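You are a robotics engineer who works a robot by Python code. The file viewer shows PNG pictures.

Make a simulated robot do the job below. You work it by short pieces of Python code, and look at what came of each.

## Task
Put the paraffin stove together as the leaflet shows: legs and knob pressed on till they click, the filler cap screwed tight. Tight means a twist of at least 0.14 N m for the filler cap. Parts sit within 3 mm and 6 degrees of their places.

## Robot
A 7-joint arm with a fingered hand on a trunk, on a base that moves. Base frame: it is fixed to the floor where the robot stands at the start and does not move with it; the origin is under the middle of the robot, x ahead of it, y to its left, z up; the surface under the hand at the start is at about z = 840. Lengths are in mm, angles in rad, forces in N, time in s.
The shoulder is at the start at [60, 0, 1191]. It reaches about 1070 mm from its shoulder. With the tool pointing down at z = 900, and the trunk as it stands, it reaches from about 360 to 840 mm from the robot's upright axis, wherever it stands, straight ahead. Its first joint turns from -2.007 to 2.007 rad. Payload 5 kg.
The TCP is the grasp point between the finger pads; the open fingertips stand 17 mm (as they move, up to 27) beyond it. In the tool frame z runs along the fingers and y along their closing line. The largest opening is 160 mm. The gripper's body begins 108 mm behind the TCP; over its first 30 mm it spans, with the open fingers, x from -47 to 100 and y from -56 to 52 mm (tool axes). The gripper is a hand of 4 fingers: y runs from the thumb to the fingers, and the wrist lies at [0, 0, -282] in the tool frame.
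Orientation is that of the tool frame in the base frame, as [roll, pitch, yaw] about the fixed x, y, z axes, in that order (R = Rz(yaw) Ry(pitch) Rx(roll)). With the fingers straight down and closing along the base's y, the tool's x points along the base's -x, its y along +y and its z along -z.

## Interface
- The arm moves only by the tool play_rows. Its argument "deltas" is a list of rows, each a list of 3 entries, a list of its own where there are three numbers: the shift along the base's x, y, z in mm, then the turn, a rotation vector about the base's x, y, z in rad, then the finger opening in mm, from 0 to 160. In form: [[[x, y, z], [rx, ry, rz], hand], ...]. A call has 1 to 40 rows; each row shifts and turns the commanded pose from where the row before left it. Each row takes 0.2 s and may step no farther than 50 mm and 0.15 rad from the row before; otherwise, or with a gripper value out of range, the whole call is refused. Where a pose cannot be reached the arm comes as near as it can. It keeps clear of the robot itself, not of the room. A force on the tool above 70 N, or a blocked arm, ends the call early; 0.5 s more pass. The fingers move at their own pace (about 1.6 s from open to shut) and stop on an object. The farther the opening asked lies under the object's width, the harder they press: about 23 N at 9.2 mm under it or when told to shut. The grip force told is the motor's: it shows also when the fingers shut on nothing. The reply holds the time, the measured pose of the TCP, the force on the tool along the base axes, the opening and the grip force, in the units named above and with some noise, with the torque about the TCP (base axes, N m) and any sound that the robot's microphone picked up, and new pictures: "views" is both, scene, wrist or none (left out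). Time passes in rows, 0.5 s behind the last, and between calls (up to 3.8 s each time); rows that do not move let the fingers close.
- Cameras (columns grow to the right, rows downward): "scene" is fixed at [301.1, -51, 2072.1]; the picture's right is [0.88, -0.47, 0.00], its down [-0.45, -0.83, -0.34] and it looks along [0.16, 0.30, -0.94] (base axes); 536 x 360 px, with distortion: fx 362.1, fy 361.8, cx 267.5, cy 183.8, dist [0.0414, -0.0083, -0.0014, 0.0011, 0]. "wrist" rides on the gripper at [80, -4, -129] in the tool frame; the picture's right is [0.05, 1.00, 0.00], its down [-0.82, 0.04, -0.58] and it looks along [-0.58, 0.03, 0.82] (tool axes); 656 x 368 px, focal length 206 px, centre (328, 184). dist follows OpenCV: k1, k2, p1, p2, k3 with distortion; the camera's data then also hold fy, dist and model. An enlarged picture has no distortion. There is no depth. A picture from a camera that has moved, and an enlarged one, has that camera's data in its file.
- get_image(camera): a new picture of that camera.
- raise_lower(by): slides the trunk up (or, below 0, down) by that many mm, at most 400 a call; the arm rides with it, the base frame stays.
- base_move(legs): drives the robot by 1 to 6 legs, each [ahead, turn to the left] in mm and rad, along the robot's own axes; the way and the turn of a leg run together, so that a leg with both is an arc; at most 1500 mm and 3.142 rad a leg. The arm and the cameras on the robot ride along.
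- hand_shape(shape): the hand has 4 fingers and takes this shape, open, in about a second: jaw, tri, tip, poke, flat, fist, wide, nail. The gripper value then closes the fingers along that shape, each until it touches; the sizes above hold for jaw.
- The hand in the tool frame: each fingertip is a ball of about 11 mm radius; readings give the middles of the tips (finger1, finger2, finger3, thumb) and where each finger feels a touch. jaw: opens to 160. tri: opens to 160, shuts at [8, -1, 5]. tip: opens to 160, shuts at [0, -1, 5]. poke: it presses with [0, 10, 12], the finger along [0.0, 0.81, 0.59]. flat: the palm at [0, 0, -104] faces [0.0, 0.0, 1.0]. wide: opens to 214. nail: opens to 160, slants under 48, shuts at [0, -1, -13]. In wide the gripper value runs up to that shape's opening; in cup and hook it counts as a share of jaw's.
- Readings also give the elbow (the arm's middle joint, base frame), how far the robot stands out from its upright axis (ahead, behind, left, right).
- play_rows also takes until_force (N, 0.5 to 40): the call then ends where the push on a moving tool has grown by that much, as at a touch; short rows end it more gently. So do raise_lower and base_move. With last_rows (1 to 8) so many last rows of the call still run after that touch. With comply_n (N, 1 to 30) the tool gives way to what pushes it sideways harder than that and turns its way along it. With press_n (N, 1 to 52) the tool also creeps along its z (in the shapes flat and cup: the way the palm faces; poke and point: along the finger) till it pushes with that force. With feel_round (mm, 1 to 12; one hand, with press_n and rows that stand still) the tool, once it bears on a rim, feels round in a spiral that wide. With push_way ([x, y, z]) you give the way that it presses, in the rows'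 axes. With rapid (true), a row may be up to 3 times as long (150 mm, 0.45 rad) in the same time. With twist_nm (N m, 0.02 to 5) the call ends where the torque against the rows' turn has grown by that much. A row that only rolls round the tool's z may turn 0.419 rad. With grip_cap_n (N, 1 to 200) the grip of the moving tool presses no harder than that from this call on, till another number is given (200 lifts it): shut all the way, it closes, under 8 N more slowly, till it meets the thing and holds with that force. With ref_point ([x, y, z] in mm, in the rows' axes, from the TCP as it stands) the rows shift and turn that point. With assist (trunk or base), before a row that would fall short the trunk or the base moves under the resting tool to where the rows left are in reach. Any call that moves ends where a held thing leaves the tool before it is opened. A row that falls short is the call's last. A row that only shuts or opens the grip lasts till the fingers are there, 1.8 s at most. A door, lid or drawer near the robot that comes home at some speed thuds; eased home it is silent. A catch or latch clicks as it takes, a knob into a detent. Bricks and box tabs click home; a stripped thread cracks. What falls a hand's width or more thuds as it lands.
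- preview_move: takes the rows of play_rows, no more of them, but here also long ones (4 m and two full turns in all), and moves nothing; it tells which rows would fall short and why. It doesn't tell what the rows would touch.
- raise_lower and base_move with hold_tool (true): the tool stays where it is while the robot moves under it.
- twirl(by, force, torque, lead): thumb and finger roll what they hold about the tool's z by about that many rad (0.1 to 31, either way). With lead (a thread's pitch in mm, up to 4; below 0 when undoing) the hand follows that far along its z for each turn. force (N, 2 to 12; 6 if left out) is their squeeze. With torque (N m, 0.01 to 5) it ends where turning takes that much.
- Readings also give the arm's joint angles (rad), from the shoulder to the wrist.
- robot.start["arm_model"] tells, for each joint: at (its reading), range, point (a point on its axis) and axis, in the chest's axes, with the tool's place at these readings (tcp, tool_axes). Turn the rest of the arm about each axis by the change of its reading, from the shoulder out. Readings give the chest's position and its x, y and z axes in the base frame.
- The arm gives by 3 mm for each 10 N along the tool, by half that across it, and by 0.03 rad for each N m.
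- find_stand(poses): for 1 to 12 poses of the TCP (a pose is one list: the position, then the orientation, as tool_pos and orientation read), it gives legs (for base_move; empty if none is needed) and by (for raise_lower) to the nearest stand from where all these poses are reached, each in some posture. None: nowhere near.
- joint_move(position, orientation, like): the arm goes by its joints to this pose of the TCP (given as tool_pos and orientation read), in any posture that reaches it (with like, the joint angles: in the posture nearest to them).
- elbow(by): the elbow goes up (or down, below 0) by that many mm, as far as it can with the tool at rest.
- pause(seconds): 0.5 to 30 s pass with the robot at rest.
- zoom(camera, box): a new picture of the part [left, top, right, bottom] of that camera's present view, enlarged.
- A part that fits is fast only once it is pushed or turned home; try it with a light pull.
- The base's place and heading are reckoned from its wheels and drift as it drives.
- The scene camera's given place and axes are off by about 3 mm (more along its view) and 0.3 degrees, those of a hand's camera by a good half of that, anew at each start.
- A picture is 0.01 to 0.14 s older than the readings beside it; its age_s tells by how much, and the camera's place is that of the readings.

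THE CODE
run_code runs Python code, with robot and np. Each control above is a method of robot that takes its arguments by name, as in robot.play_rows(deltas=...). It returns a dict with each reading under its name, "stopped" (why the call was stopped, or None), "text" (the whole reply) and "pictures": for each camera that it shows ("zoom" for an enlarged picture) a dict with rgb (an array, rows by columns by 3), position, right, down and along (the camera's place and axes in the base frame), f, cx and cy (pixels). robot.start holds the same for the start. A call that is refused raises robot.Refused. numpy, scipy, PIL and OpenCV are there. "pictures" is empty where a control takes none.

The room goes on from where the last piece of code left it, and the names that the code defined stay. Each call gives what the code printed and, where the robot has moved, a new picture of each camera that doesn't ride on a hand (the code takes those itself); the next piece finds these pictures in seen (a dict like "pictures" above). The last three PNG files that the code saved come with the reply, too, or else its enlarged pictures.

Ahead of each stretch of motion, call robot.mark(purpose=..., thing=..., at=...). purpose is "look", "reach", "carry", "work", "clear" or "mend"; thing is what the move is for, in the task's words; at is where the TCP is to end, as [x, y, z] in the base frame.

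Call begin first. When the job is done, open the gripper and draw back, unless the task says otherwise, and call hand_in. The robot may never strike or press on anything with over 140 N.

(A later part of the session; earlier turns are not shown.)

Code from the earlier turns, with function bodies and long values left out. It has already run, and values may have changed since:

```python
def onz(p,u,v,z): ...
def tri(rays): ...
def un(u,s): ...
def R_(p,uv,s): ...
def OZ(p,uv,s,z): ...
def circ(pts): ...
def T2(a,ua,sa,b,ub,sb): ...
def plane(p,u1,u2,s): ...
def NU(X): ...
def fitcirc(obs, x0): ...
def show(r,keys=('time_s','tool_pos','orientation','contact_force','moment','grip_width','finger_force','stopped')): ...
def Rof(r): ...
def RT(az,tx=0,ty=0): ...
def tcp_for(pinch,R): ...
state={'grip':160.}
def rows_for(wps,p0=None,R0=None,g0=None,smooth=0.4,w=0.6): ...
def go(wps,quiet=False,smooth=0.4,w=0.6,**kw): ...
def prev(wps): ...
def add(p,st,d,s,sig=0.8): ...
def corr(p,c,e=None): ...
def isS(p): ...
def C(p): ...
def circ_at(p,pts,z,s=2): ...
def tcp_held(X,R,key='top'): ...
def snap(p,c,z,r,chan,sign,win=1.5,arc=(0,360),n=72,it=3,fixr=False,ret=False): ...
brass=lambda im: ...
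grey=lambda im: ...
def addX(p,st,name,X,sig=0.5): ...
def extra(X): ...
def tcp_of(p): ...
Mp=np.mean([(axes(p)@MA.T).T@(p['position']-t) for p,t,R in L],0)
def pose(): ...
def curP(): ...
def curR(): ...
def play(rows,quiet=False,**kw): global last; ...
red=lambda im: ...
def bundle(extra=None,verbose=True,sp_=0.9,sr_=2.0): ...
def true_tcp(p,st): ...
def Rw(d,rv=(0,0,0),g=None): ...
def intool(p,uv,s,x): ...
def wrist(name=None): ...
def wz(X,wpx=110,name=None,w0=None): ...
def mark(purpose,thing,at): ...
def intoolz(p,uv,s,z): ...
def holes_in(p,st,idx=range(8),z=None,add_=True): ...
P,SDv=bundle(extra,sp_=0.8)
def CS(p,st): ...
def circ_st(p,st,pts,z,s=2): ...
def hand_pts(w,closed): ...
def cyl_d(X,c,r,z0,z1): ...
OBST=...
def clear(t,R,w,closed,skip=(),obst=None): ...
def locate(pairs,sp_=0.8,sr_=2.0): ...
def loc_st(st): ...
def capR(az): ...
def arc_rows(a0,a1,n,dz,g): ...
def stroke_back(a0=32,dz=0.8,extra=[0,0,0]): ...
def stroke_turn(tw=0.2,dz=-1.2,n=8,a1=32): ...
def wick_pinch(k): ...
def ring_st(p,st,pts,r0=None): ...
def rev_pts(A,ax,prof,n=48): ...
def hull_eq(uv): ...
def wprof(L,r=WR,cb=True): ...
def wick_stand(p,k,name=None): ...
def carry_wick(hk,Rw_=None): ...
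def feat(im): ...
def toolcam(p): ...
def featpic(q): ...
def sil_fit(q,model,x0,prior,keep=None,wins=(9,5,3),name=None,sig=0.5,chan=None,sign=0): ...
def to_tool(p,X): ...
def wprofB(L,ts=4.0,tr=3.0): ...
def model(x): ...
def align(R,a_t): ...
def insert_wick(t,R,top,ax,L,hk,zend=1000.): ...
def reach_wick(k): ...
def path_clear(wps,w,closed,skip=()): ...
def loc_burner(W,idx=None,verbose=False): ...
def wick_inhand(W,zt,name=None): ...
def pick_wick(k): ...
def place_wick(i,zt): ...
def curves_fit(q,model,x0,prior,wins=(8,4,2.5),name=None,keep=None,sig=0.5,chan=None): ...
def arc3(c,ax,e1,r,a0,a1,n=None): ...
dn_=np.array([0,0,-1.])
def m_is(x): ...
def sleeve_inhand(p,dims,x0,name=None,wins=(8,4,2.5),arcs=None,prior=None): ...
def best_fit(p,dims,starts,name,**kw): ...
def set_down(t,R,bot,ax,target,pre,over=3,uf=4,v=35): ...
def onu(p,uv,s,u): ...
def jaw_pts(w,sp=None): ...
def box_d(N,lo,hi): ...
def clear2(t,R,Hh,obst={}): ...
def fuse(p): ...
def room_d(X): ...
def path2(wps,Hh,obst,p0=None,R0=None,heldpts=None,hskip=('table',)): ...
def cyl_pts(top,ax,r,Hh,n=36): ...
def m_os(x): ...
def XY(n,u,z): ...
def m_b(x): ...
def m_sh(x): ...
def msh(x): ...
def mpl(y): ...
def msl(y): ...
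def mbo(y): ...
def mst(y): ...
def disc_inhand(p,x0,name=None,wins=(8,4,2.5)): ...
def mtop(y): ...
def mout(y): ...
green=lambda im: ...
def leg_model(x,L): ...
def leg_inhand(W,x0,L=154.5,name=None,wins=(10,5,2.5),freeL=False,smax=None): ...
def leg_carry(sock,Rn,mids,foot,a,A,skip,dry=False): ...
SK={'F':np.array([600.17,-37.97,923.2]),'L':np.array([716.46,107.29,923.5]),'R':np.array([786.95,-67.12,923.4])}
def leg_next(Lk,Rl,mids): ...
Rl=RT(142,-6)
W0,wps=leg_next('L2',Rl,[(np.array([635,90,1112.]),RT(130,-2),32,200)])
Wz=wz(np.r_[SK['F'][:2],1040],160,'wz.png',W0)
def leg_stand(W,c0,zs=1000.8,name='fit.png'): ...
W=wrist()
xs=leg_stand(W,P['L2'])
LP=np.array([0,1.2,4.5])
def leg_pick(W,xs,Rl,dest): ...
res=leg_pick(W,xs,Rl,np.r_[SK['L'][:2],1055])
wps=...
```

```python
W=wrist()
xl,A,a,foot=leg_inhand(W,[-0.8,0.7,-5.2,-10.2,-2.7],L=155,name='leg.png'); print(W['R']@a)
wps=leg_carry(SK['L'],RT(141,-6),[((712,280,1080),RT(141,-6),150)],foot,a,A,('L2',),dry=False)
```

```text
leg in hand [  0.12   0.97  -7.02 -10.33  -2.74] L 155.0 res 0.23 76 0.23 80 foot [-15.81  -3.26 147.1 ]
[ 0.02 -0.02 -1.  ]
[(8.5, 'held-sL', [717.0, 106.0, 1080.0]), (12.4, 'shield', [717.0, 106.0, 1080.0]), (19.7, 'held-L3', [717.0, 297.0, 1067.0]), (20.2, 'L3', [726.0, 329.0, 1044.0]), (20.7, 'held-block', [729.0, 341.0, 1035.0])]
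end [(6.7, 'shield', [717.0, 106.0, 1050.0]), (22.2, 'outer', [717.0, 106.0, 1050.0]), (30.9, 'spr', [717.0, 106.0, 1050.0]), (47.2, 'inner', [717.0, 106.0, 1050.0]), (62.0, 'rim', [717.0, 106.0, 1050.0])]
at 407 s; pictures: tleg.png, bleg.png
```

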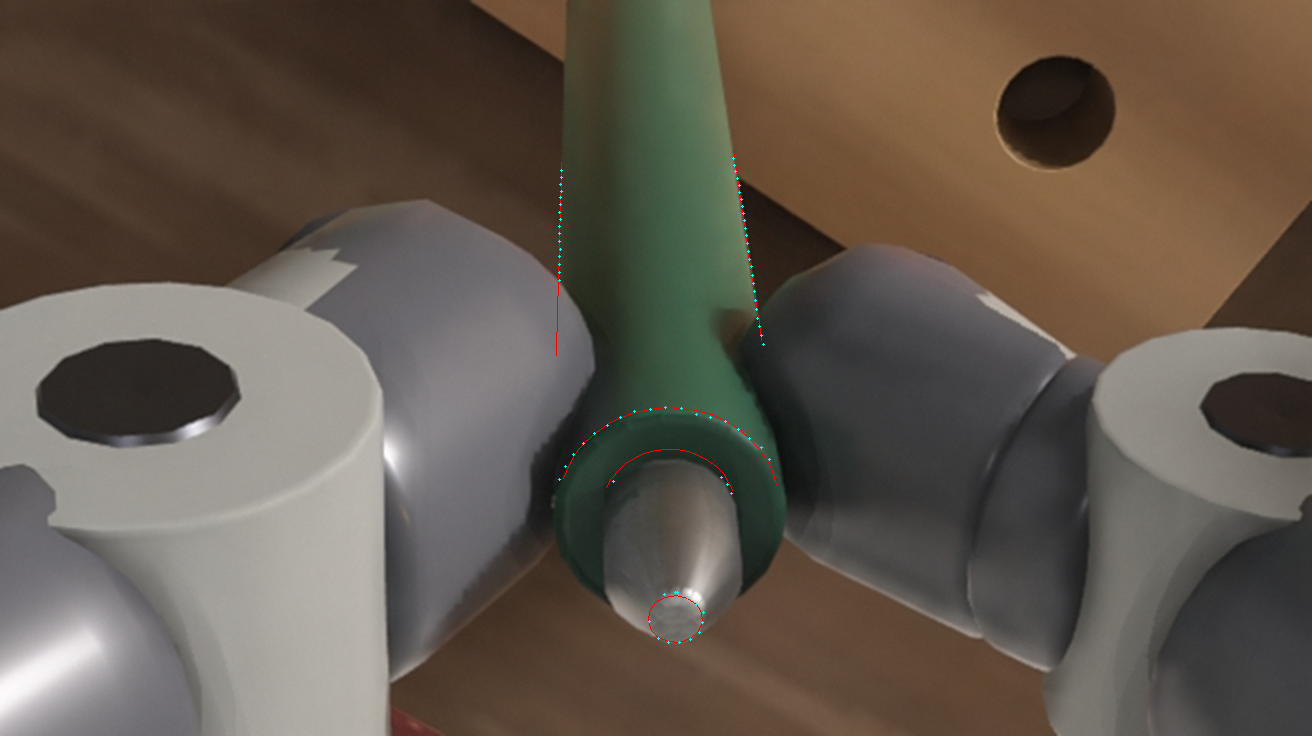

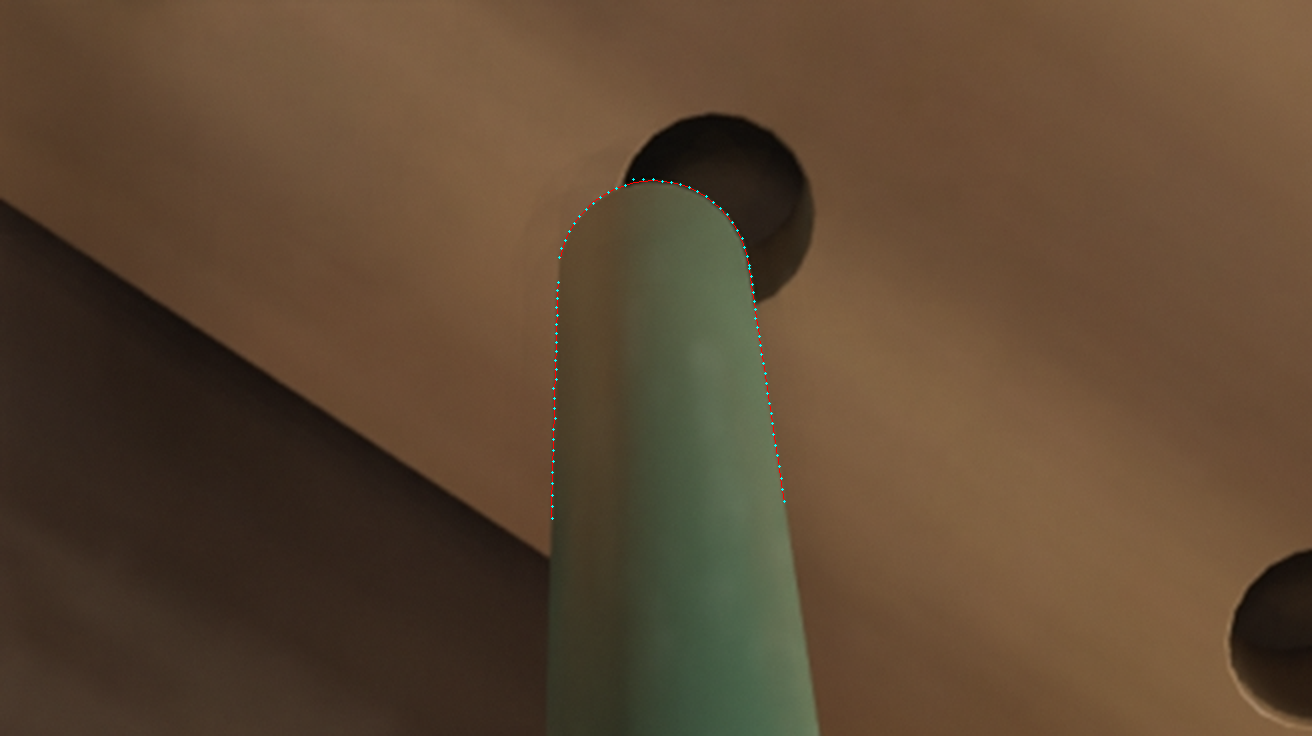

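```python
def on_ray(X,z): return Mp+(X-Mp)*(z-Mp[2])/(X[2]-Mp[2])
foot=on_ray(foot,149.0); print(foot)
wps=leg_carry(SK['L'],RT(141,-6),[((712,280,1080),RT(141,-6),150)],foot,a,A,('L2',))
r=go(wps,smooth=0.5)
W=wrist('w.png')
Wb=wz(SK['L']+[0,0,5],60,'wb.png',W); print(Wb['tcp']+Wb['R']@foot, Wb['R']@a)
```

```text
[-16.47  -3.26 149.  ]
[(10.5, 'held-sL', [716.0, 106.0, 1082.0]), (12.9, 'shield', [716.0, 106.0, 1082.0]), (19.7, 'held-L3', [717.0, 297.0, 1067.0]), (20.2, 'L3', [726.0, 329.0, 1044.0]), (20.7, 'held-block', [729.0, 341.0, 1035.0])]
end [(6.2, 'shield', [716.0, 106.0, 1052.0]), (21.9, 'outer', [716.0, 106.0, 1052.0]), (30.7, 'spr', [716.0, 106.0, 1052.0]), (46.9, 'inner', [716.0, 106.0, 1052.0]), (63.7, 'rim', [716.0, 106.0, 1052.0])]
{'time_s': 410.2, 'tool_pos': [716.1, 105.7, 1082.2], 'orientation': [3.117, -0.109, -2.243], 'contact_force': [0.2, 0.0, -0.5], 'moment': [-0.04, 0.01, -0.02], 'grip_width': 10.6, 'finger_force': 21.8, 'stopped': None}
   touch: [-, [-0.3, 7.0, 5.4], -, [-1.2, -6.9, 3.1]]
[717.22 105.92 932.49] [-0.   -0.01 -1.  ]
at 410 s; pictures: scene, w.png, wb.png
```

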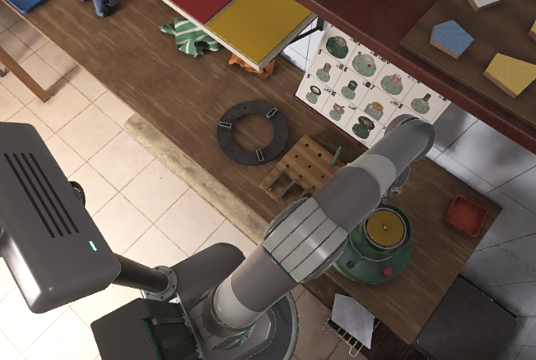

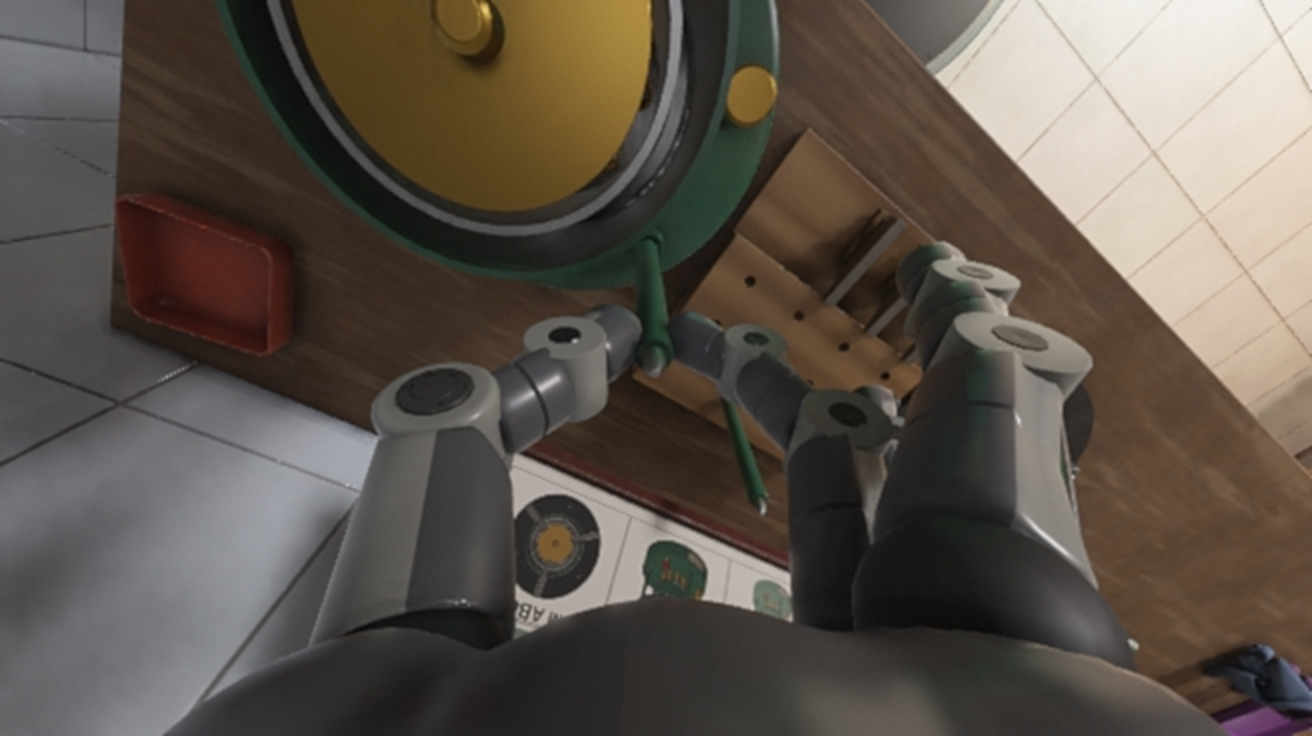

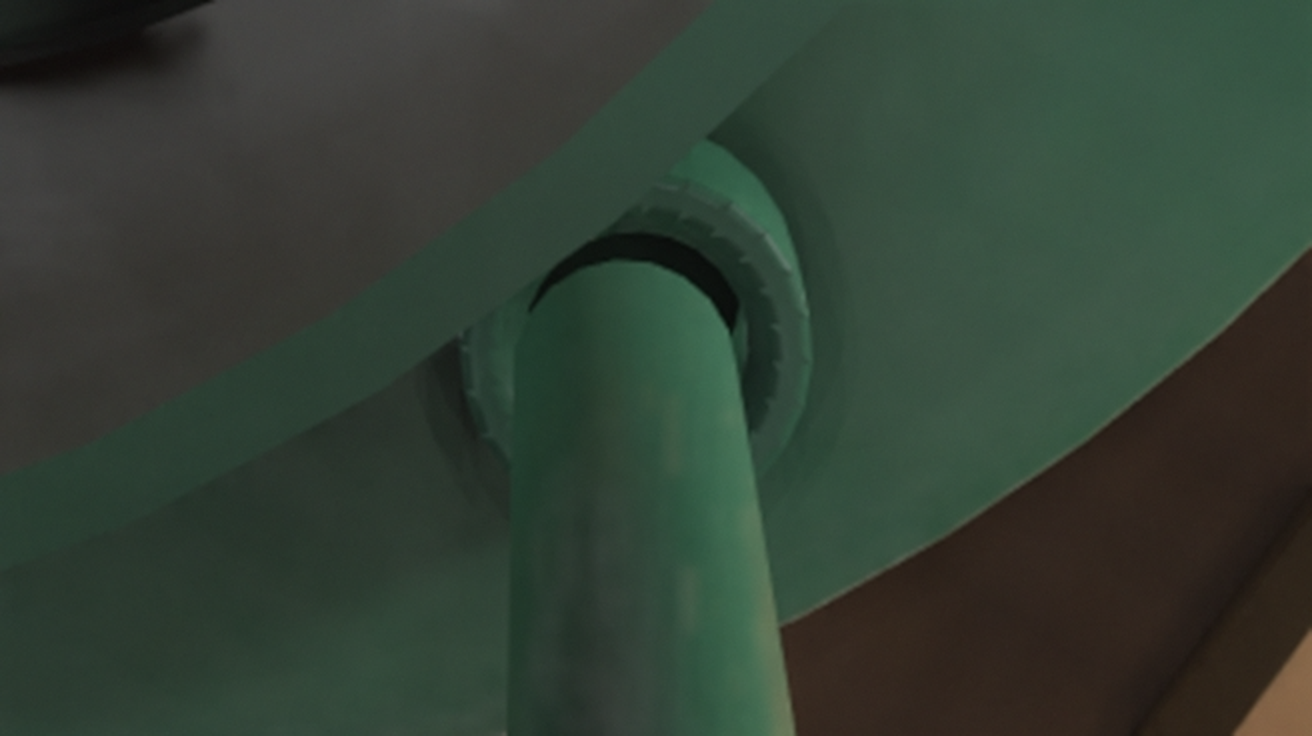

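```python
sc=circ_at(Wb,[(779,355),(645,207),(714,228),(762,288),(770,408),(751,435)],923.3); so=circ_at(Wb,[(460,350),(812,340),(685,176),(775,235),(800,420),(480,435),(765,478)],922.5)
fz=(Wb['tcp']+Wb['R']@foot)[2]
ft=circ_at(Wb,[(628,259),(515,355),(737,350),(555,285),(700,290),(530,315),(726,322)],fz)
print(sc,so,ft,fz)
```

```text
(array([717.5 , 106.77]), np.float64(9.263321705375928), np.float64(0.10116534677144084)) (array([717.59, 106.96]), np.float64(11.581666670788616), np.float64(0.08267972608131548)) (array([717.7 , 105.75]), np.float64(7.115097839008883), np.float64(0.04459444633176714)) 932.4928661257212
at 410 s; pictures: none, as the robot has not moved
```

```python
def leg_press(Wb,d,fz):
    t=Wb['tcp'].copy(); state['pose']=(t,Wb['R']); dz=fz-905.3
    mark('work','leg',t-[0,0,dz])
    r=go([(t+[d[0],d[1],-4],None,None,15),(t+[d[0],d[1],-dz+3],None,None,22),(t+[d[0],d[1],-dz-6],None,None,8)],until_force=10,smooth=0.1)
    zf=fz-(t[2]-r['tool_pos'][2]); print('foot z',zf)
    if 'snap' not in r['text'] or zf>908: return False
    r=play([[[0,0,0.8],[0,0,0],0]]*5+[[[0,0,0],[0,0,0],0]]*2,until_force=max(3,r['contact_force'][2]+4))
    print('foot z after pull',fz-(t[2]-r['tool_pos'][2])); return True
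ok=leg_press(Wb,(-0.15,1.1),fz)
W=wrist('w.png')
```

```text
{'time_s': 413.6, 'tool_pos': [715.4, 106.2, 1054.0], 'orientation': [3.117, -0.109, -2.243], 'contact_force': [-0.5, -0.4, 1.5], 'moment': [0.04, 0.03, 0.0], 'grip_width': 10.9, 'finger_force': 22.2, 'stopped': "stopped in row 13: the force on the tool changed by as much as was asked; the commanded pose now lies on the row's line, as far along as the tool got"}
   touch: [-, [-0.3, 7.0, 4.5], -, [-0.2, -7.2, 2.8]] | heard: snap | stopped in row 13: the force on the tool changed by as much as was asked; the commanded pose now lies on the row's line, as far along as the tool got
foot z 904.0575416892551
{'time_s': 415.4, 'tool_pos': [715.2, 106.4, 1054.4], 'orientation': [3.117, -0.109, -2.243], 'contact_force': [-1.2, -0.5, -1.1], 'moment': [-0.03, -0.02, -0.04], 'grip_width': 10.5, 'finger_force': 22.1, 'stopped': "stopped in row 6: the force on the tool changed by as much as was asked; the commanded pose now lies on the row's line, as far along as the tool got"}
   touch: [-, [-0.9, 6.8, 4.8], -, [-1.0, -6.1, 2.5]] | stopped in row 6: the force on the tool changed by as much as was asked; the commanded pose now lies on the row's line, as far along as the tool got
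foot z after pull 904.4575416892552
at 415 s; pictures: scene, w.png
```

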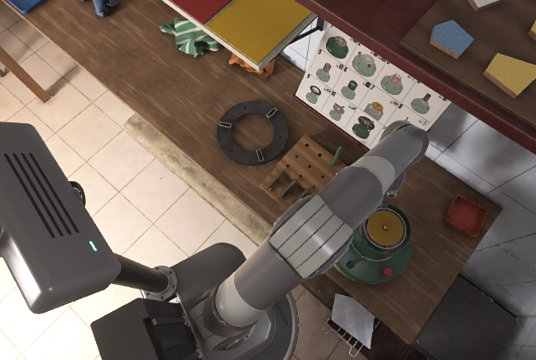

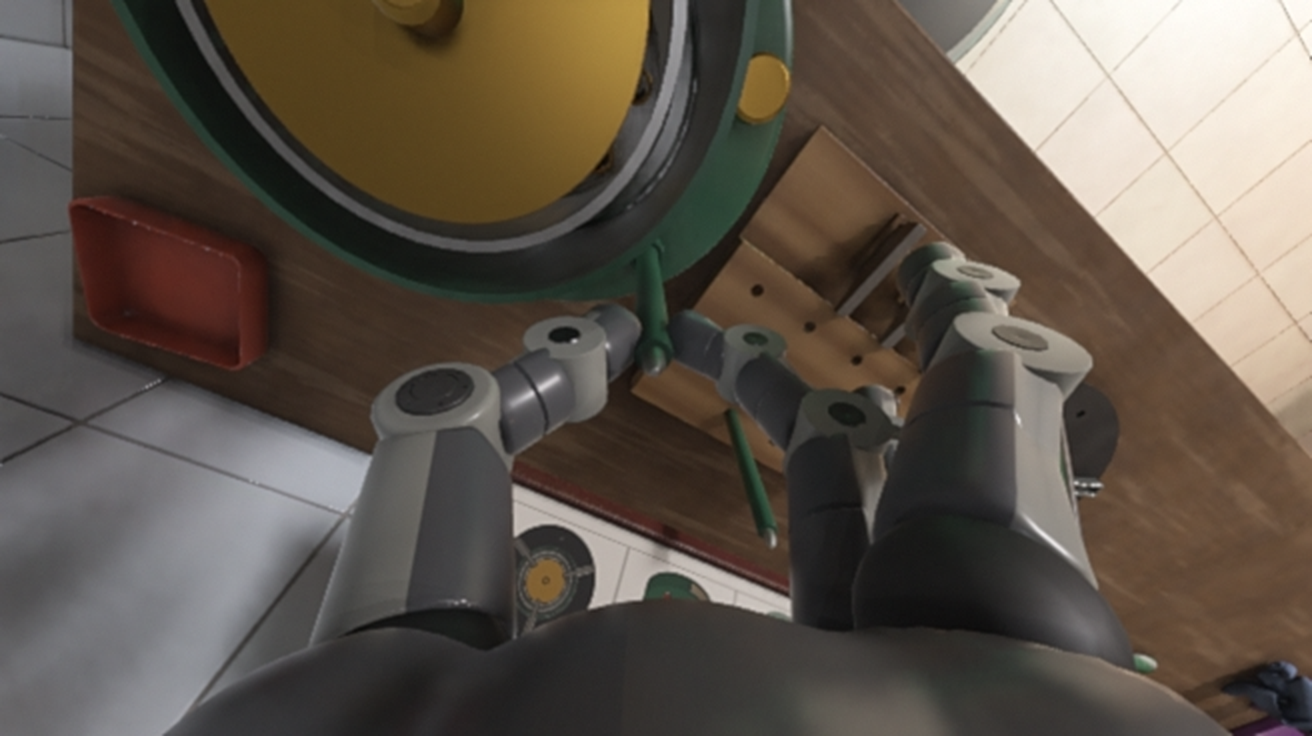

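```python
OBST.pop('L2',None); OBST['legL']=(SK['L'][:2],7.2,920,1074)
def leg_next(Lk,Rl,mids,g=28):
    t=curP(); R=curR(); mark('clear','leg',t+[0,0,48])
    play([[[0,0,0],[0,0,0],g]],quiet=True)
    go([(t+[0,0,48],R,g,100)],smooth=0.2,quiet=True)
    W=wrist()
    if Lk is None: return W
    tpre=np.r_[P[Lk][:2],1040]-Rl@LP; mark('reach','leg',tpre-[0,0,48])
    wps=mids+[(tpre+[-4,-22,14],Rl,32,200),(tpre,Rl,32,100)]
    print(path2(wps,hand_pts(32,False),OBST))
    print(path2([(tpre-[0,0,48],Rl,32,50)],hand_pts(32,False),{k:v for k,v in OBST.items() if k!=Lk},p0=tpre,R0=Rl))
    return W,wps
Rl=RT(115,-6)
W0,wps=leg_next('L3',Rl,[(np.array([726,170,1100.]),RT(132,-6),32,200)],g=22)
print(path2(wps,jaw_pts(40)[-3:],OBST))
prev(wps)
PINL=wz(np.r_[SK['L'][:2],1040],160,'wz.png',W0)
```

```text
[(14.9, 'legL', [720.0, 131.0, 1102.0]), (17.6, 'L3', [752.0, 290.0, 1044.0]), (28.6, 'shield', [717.0, 112.0, 1103.0]), (39.2, 'outer', [717.0, 112.0, 1103.0]), (45.5, 'spr', [717.0, 112.0, 1103.0])]
[(34.3, 'ledge', [752.0, 290.0, 996.0]), (39.9, 'leaf', [752.0, 290.0, 996.0]), (112.4, 'red', [752.0, 290.0, 1043.0]), (120.6, 'legL', [752.0, 290.0, 1016.0]), (137.5, 'table', [752.0, 290.0, 996.0])]
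[(-19.1, 'red', [751.0, 285.0, 1047.0]), (140.5, 'leaf', [752.0, 290.0, 1044.0]), (162.2, 'wall', [752.0, 290.0, 1044.0]), (168.1, 'legL', [717.0, 112.0, 1103.0]), (169.8, 'L3', [752.0, 290.0, 1044.0])]
every row is in reach
fingertips at the last pose, as now bent (base frame): [[673.0, 388.0, 1060.0], [740.0, 308.0, 1038.0], [726.0, 414.0, 1054.0], [759.0, 268.0, 1040.0]]
at 418 s; pictures: scene, wz.png
```

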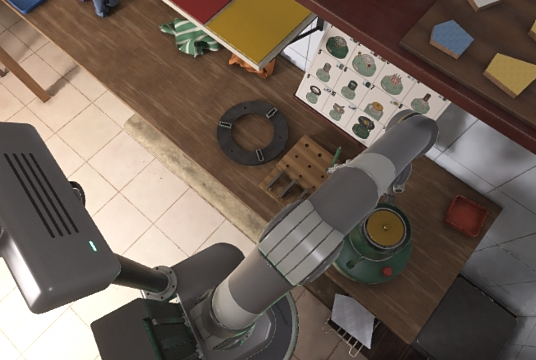

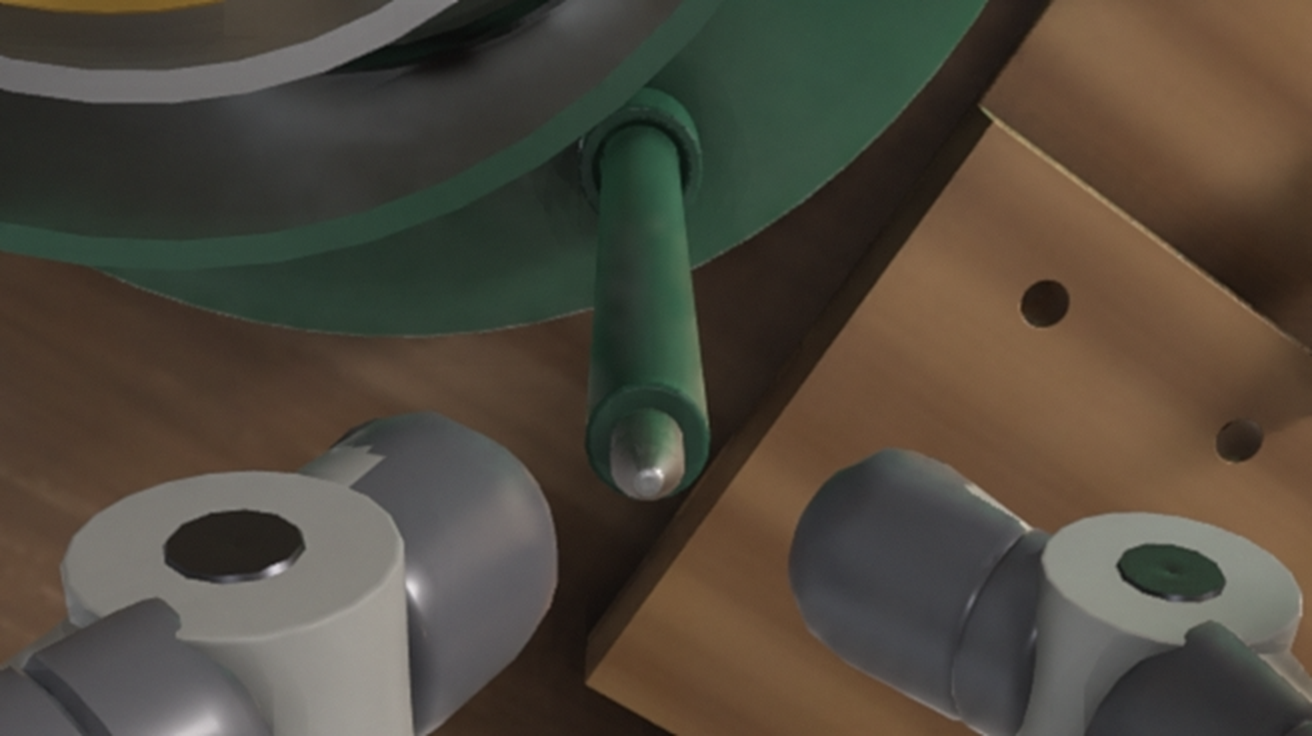

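```python
print('pin L',OZ(C(PINL),(652,479),2,1072.5),circ_at(PINL,[(586,437),(710,440),(648,383),(603,402),(693,402),(592,465),(704,467)],1059.5))
Rl=RT(115,3); tpre=np.r_[P['L3'][:2],1040]-Rl@LP
wps=[(np.array([722,170,1100.]),RT(132,0),32,200),(tpre+[-4,-22,14],Rl,32,200),(tpre,Rl,32,100)]
print(path2(wps,hand_pts(32,False),OBST)); print(path2(wps,jaw_pts(40)[-3:],OBST))
r=go(wps,smooth=0.5)
W=wrist(); xs=leg_stand(W,P['L3'])
```

```text
pin L [ 717.93  107.8  1072.5 ] (array([718.68, 108.34]), np.float64(7.021608023473292), np.float64(0.03728857981973564))
[(14.3, 'legL', [719.0, 132.0, 1101.0]), (17.6, 'L3', [751.0, 289.0, 1044.0]), (28.4, 'shield', [717.0, 112.0, 1103.0]), (38.9, 'outer', [717.0, 112.0, 1103.0]), (45.2, 'spr', [717.0, 112.0, 1103.0])]
[(14.1, 'red', [749.0, 278.0, 1051.0]), (165.1, 'leaf', [751.0, 289.0, 1044.0]), (168.1, 'legL', [717.0, 112.0, 1103.0]), (170.3, 'L3', [751.0, 289.0, 1044.0]), (182.6, 'shield', [717.0, 112.0, 1103.0])]
{'time_s': 420.3, 'tool_pos': [749.9, 289.4, 1043.9], 'orientation': [3.139, 0.052, -2.706], 'contact_force': [-0.6, 0.2, -0.1], 'moment': [-0.03, 0.01, 0.0], 'grip_width': 32.4, 'finger_force': 0.0, 'stopped': None}
 leg at [ 751.43  290.07 1001.13] 0.27 82
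at 420 s; pictures: scene, fit.png
```

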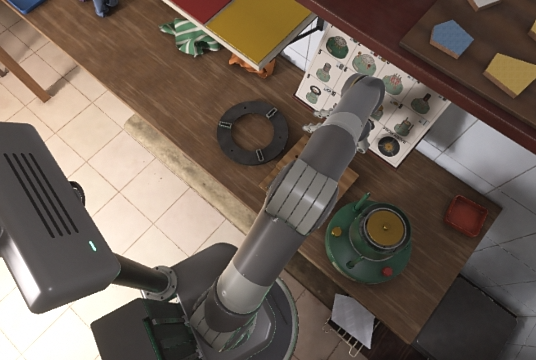

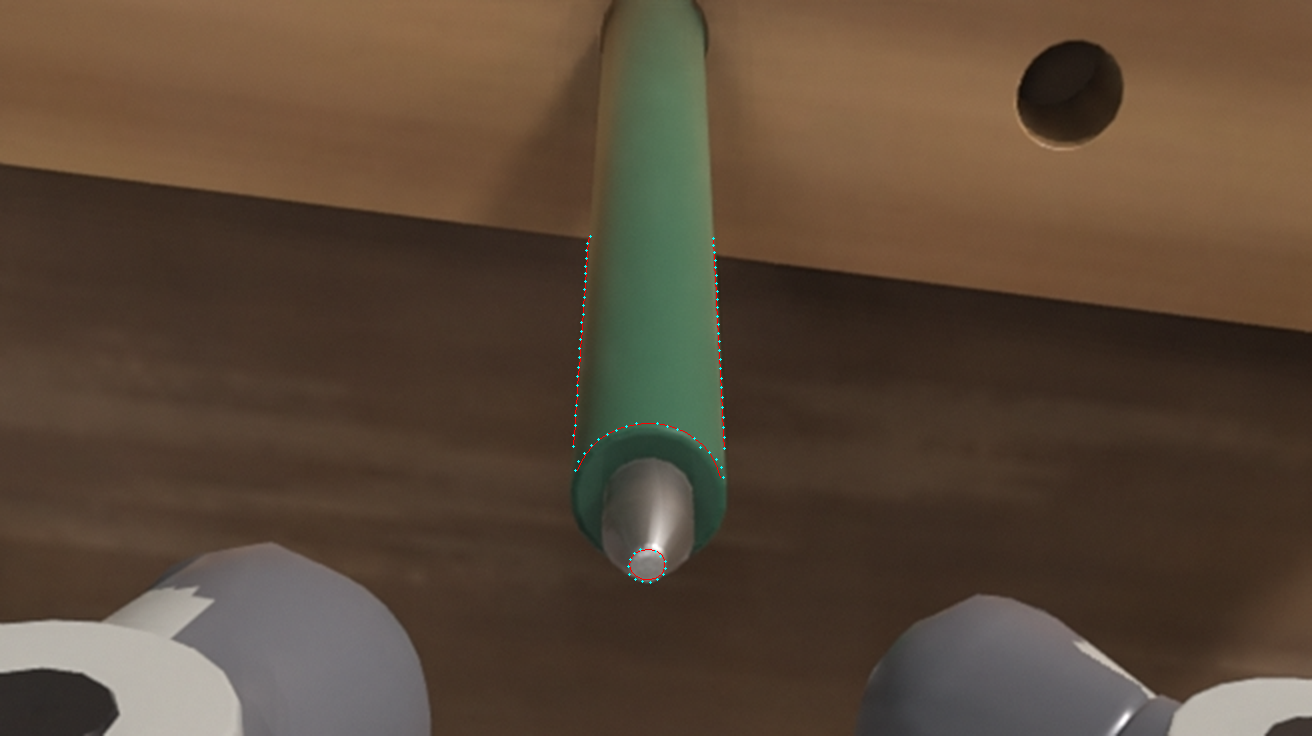

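```python
res=leg_pick(W,xs,Rl,np.r_[SK['R'][:2],1055])
if res:
    xl,A,a,foot=res; print(curR()@a)
```

```text
{'time_s': 422.6, 'tool_pos': [748.7, 288.3, 997.0], 'orientation': [3.139, 0.052, -2.706], 'contact_force': [-0.4, -0.1, 0.2], 'moment': [-0.01, 0.03, 0.01], 'grip_width': 32.4, 'finger_force': 0.0, 'stopped': None}
 leg at [ 751.82  289.71 1001.57] 0.65 80
 in tool [-1.41  1.31  5.35]
{'time_s': 424.5, 'tool_pos': [748.6, 288.4, 997.2], 'orientation': [3.139, 0.052, -2.706], 'contact_force': [-0.2, 0.5, 0.0], 'moment': [0.0, 0.02, 0.0], 'grip_width': 11.6, 'finger_force': 22.3, 'stopped': None}
   mean force: [-0.05, 0.07, 0.13] | touch: [-, [-1.7, 6.0, 5.0], -, [-0.1, -8.4, 2.5]]
{'time_s': 426.5, 'tool_pos': [749.6, 288.4, 1031.3], 'orientation': [-3.141, 0.048, -2.707], 'contact_force': [-0.1, -0.9, -1.3], 'moment': [-0.04, 0.01, -0.02], 'grip_width': 11.6, 'finger_force': 21.8, 'stopped': None}
   touch: [-, [-0.4, 6.0, 5.5], -, [-0.4, -7.4, 3.7]]
 leg in hand [ 0.92  1.91 -6.35  7.36 -1.44] L 155.0 res 0.52 85 0.68 67 foot [ 12.3   -0.31 148.22]
[-0.02 -0.02 -1.  ]
at 427 s; pictures: scene, tleg.png, bleg.png
```

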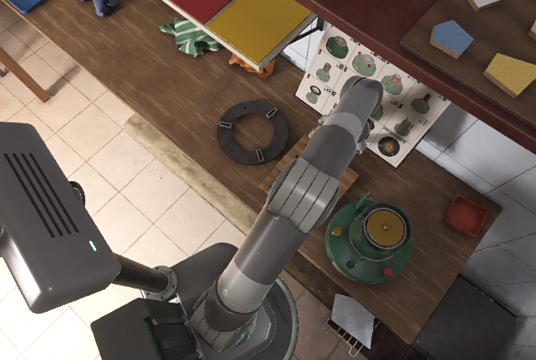

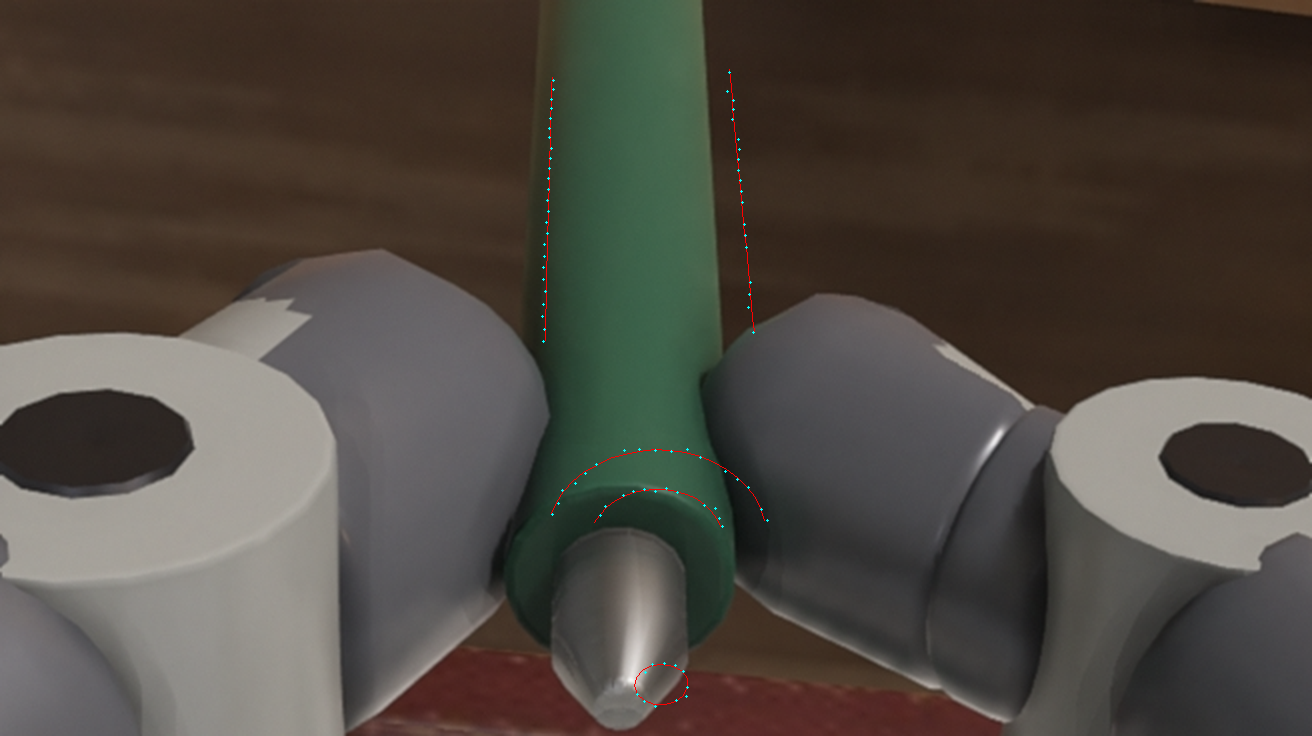

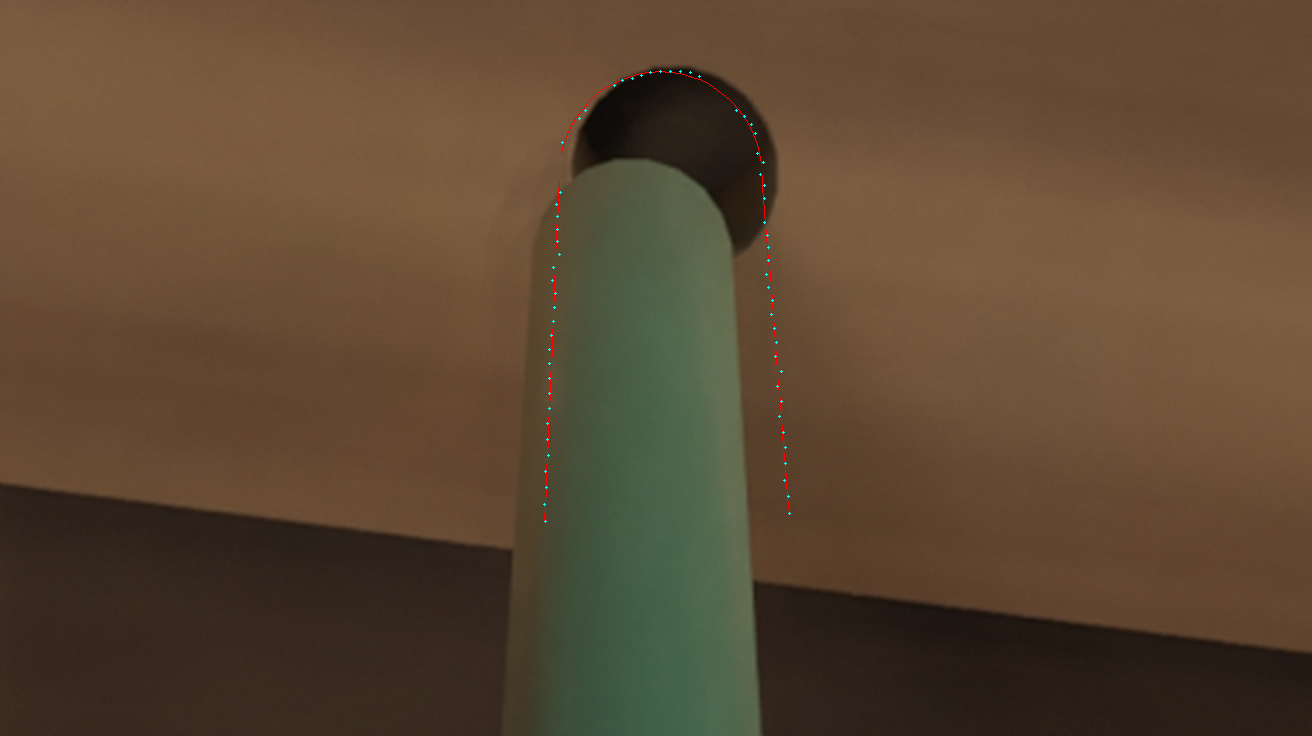

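```python
W=wrist()
xl,A,a,foot=leg_inhand(W,[-1.7,-0.2,-4.0,4.2,-1.5],L=155,name='leg.png',wins=(7,4,2.5)); print(W['R']@a)
foot=on_ray(foot,150.6); print(foot)
Rb=align(RT(28,3),a); th=np.array([812,-58,937.])-Rb@foot
wps=[(np.array([762,200,1078.]),align(RT(100,3),a),None,150),(np.array([800,70,1095.]),align(RT(62,3),a),None,150),(th+[2,20,5],align(RT(32,3),a),None,150),(th,Rb,None,80)]
OB={k:v for k,v in OBST.items() if k!='L3'}; OB['block']=((690,330),110,841,866)
print(path2(wps,hand_pts(14,True),OB,heldpts=cyl_pts(A,a,7,155,12)))
Hw=np.array([[0,0,-190,50],[0,0,-235,50],[0,0,-282,50.]]); print(path2(wps,Hw,OB))
te=SK['R']+[0,0,-18]-Rb@foot
print('end',path2([(te+[0,0,26],Rb,None,50),(te,Rb,None,50)],hand_pts(22,True),OB,p0=th,R0=Rb))
prev(wps+[(te,Rb,None,50)])
```

```text
leg in hand [-0.65 -0.1  -6.03  4.55 -1.23] L 155.0 res 0.19 69 0.24 79 foot [  6.4   -1.99 148.8 ]
[ 0.01 -0.01 -1.  ]
[  5.92  -1.99 150.6 ]
[(16.8, 'held-sR', [812.0, -57.0, 1088.0]), (17.4, 'shield', [807.0, 15.0, 1094.0]), (18.8, 'held-block', [752.0, 286.0, 1034.0]), (23.2, 'held-plate', [807.0, 15.0, 1094.0]), (25.3, 'held-shield', [807.0, 15.0, 1094.0])]
[(27.9, 'red', [798.0, 73.0, 1094.0]), (158.5, 'leaf', [752.0, 286.0, 1034.0]), (158.7, 'legL', [776.0, 154.0, 1084.0]), (166.5, 'shield', [812.0, -57.0, 1088.0]), (169.1, 'outer', [812.0, -57.0, 1088.0])]
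end [(10.5, 'shield', [787.0, -66.0, 1056.0]), (25.9, 'outer', [787.0, -66.0, 1056.0]), (34.4, 'spr', [787.0, -66.0, 1056.0]), (50.7, 'inner', [787.0, -66.0, 1056.0]), (69.3, 'rim', [787.0, -66.0, 1056.0])]
every row is in reach
fingertips at the last pose, as now bent (base frame): [[855.0, 4.0, 1052.0], [796.0, -61.0, 1051.0], [887.0, -47.0, 1056.0], [770.0, -75.0, 1053.0]]
at 427 s; pictures: scene, tleg.png, bleg.png
```

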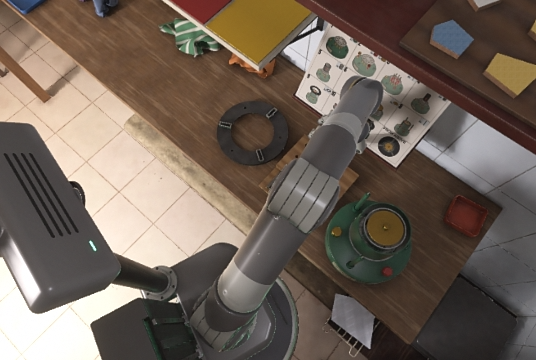

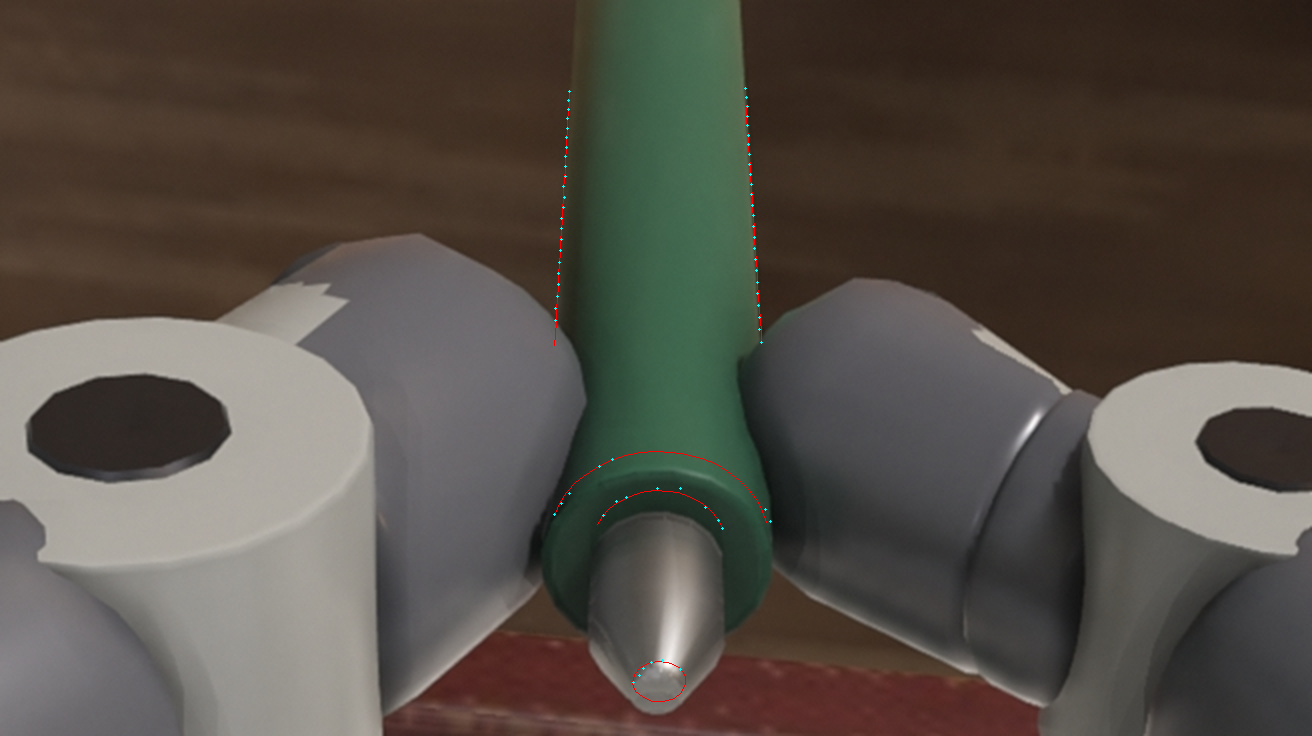

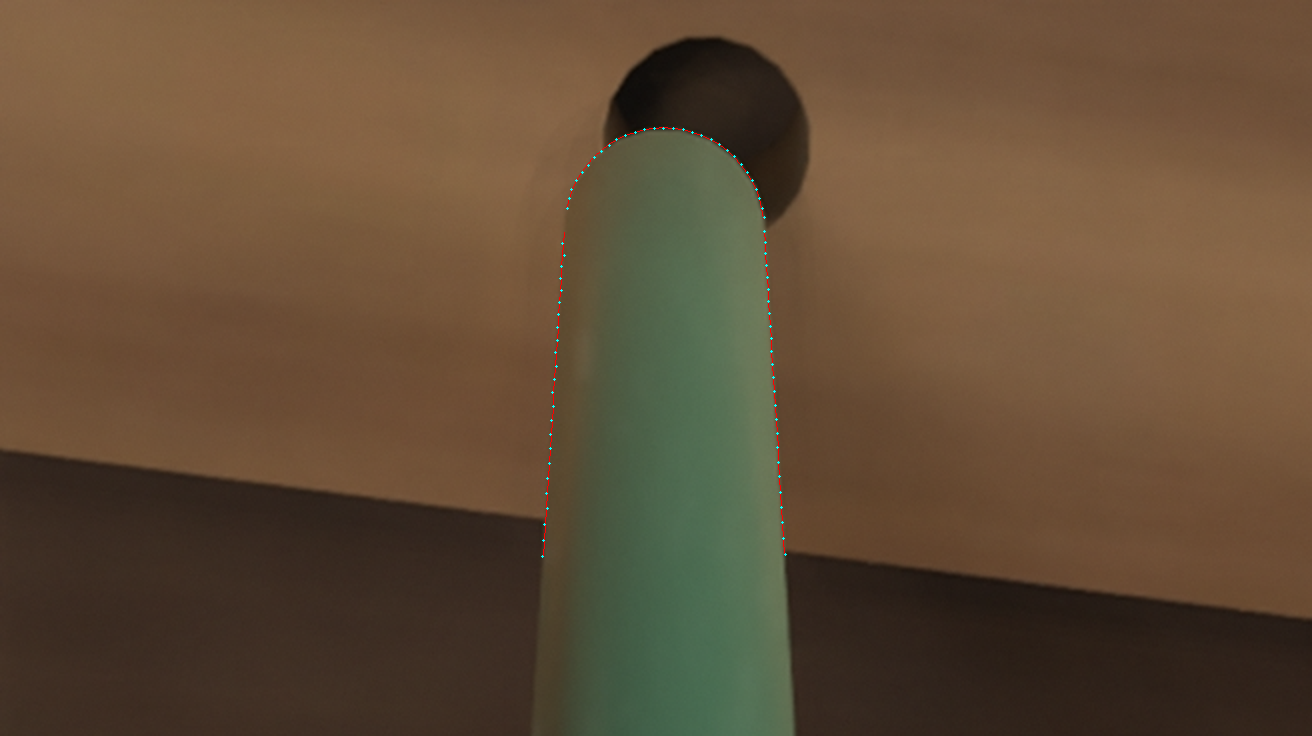

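```python
r=go(wps,smooth=0.5)
W=wrist('w.png')
Wb=wz(SK['R']+[10,4,5],70,'wb.png',W); print(Wb['tcp']+Wb['R']@foot, Wb['R']@a)
```

```text
{'time_s': 430.6, 'tool_pos': [811.5, -58.0, 1087.1], 'orientation': [3.127, 0.046, 2.062], 'contact_force': [-0.3, 0.2, -0.4], 'moment': [0.01, 0.01, -0.01], 'grip_width': 11.6, 'finger_force': 21.9, 'stopped': None}
   touch: [-, [-0.3, 5.9, 5.0], -, [-0.4, -8.6, 3.5]]
[812.46 -58.26 936.58] [ 0.  0. -1.]
at 431 s; pictures: scene, w.png, wb.png
```

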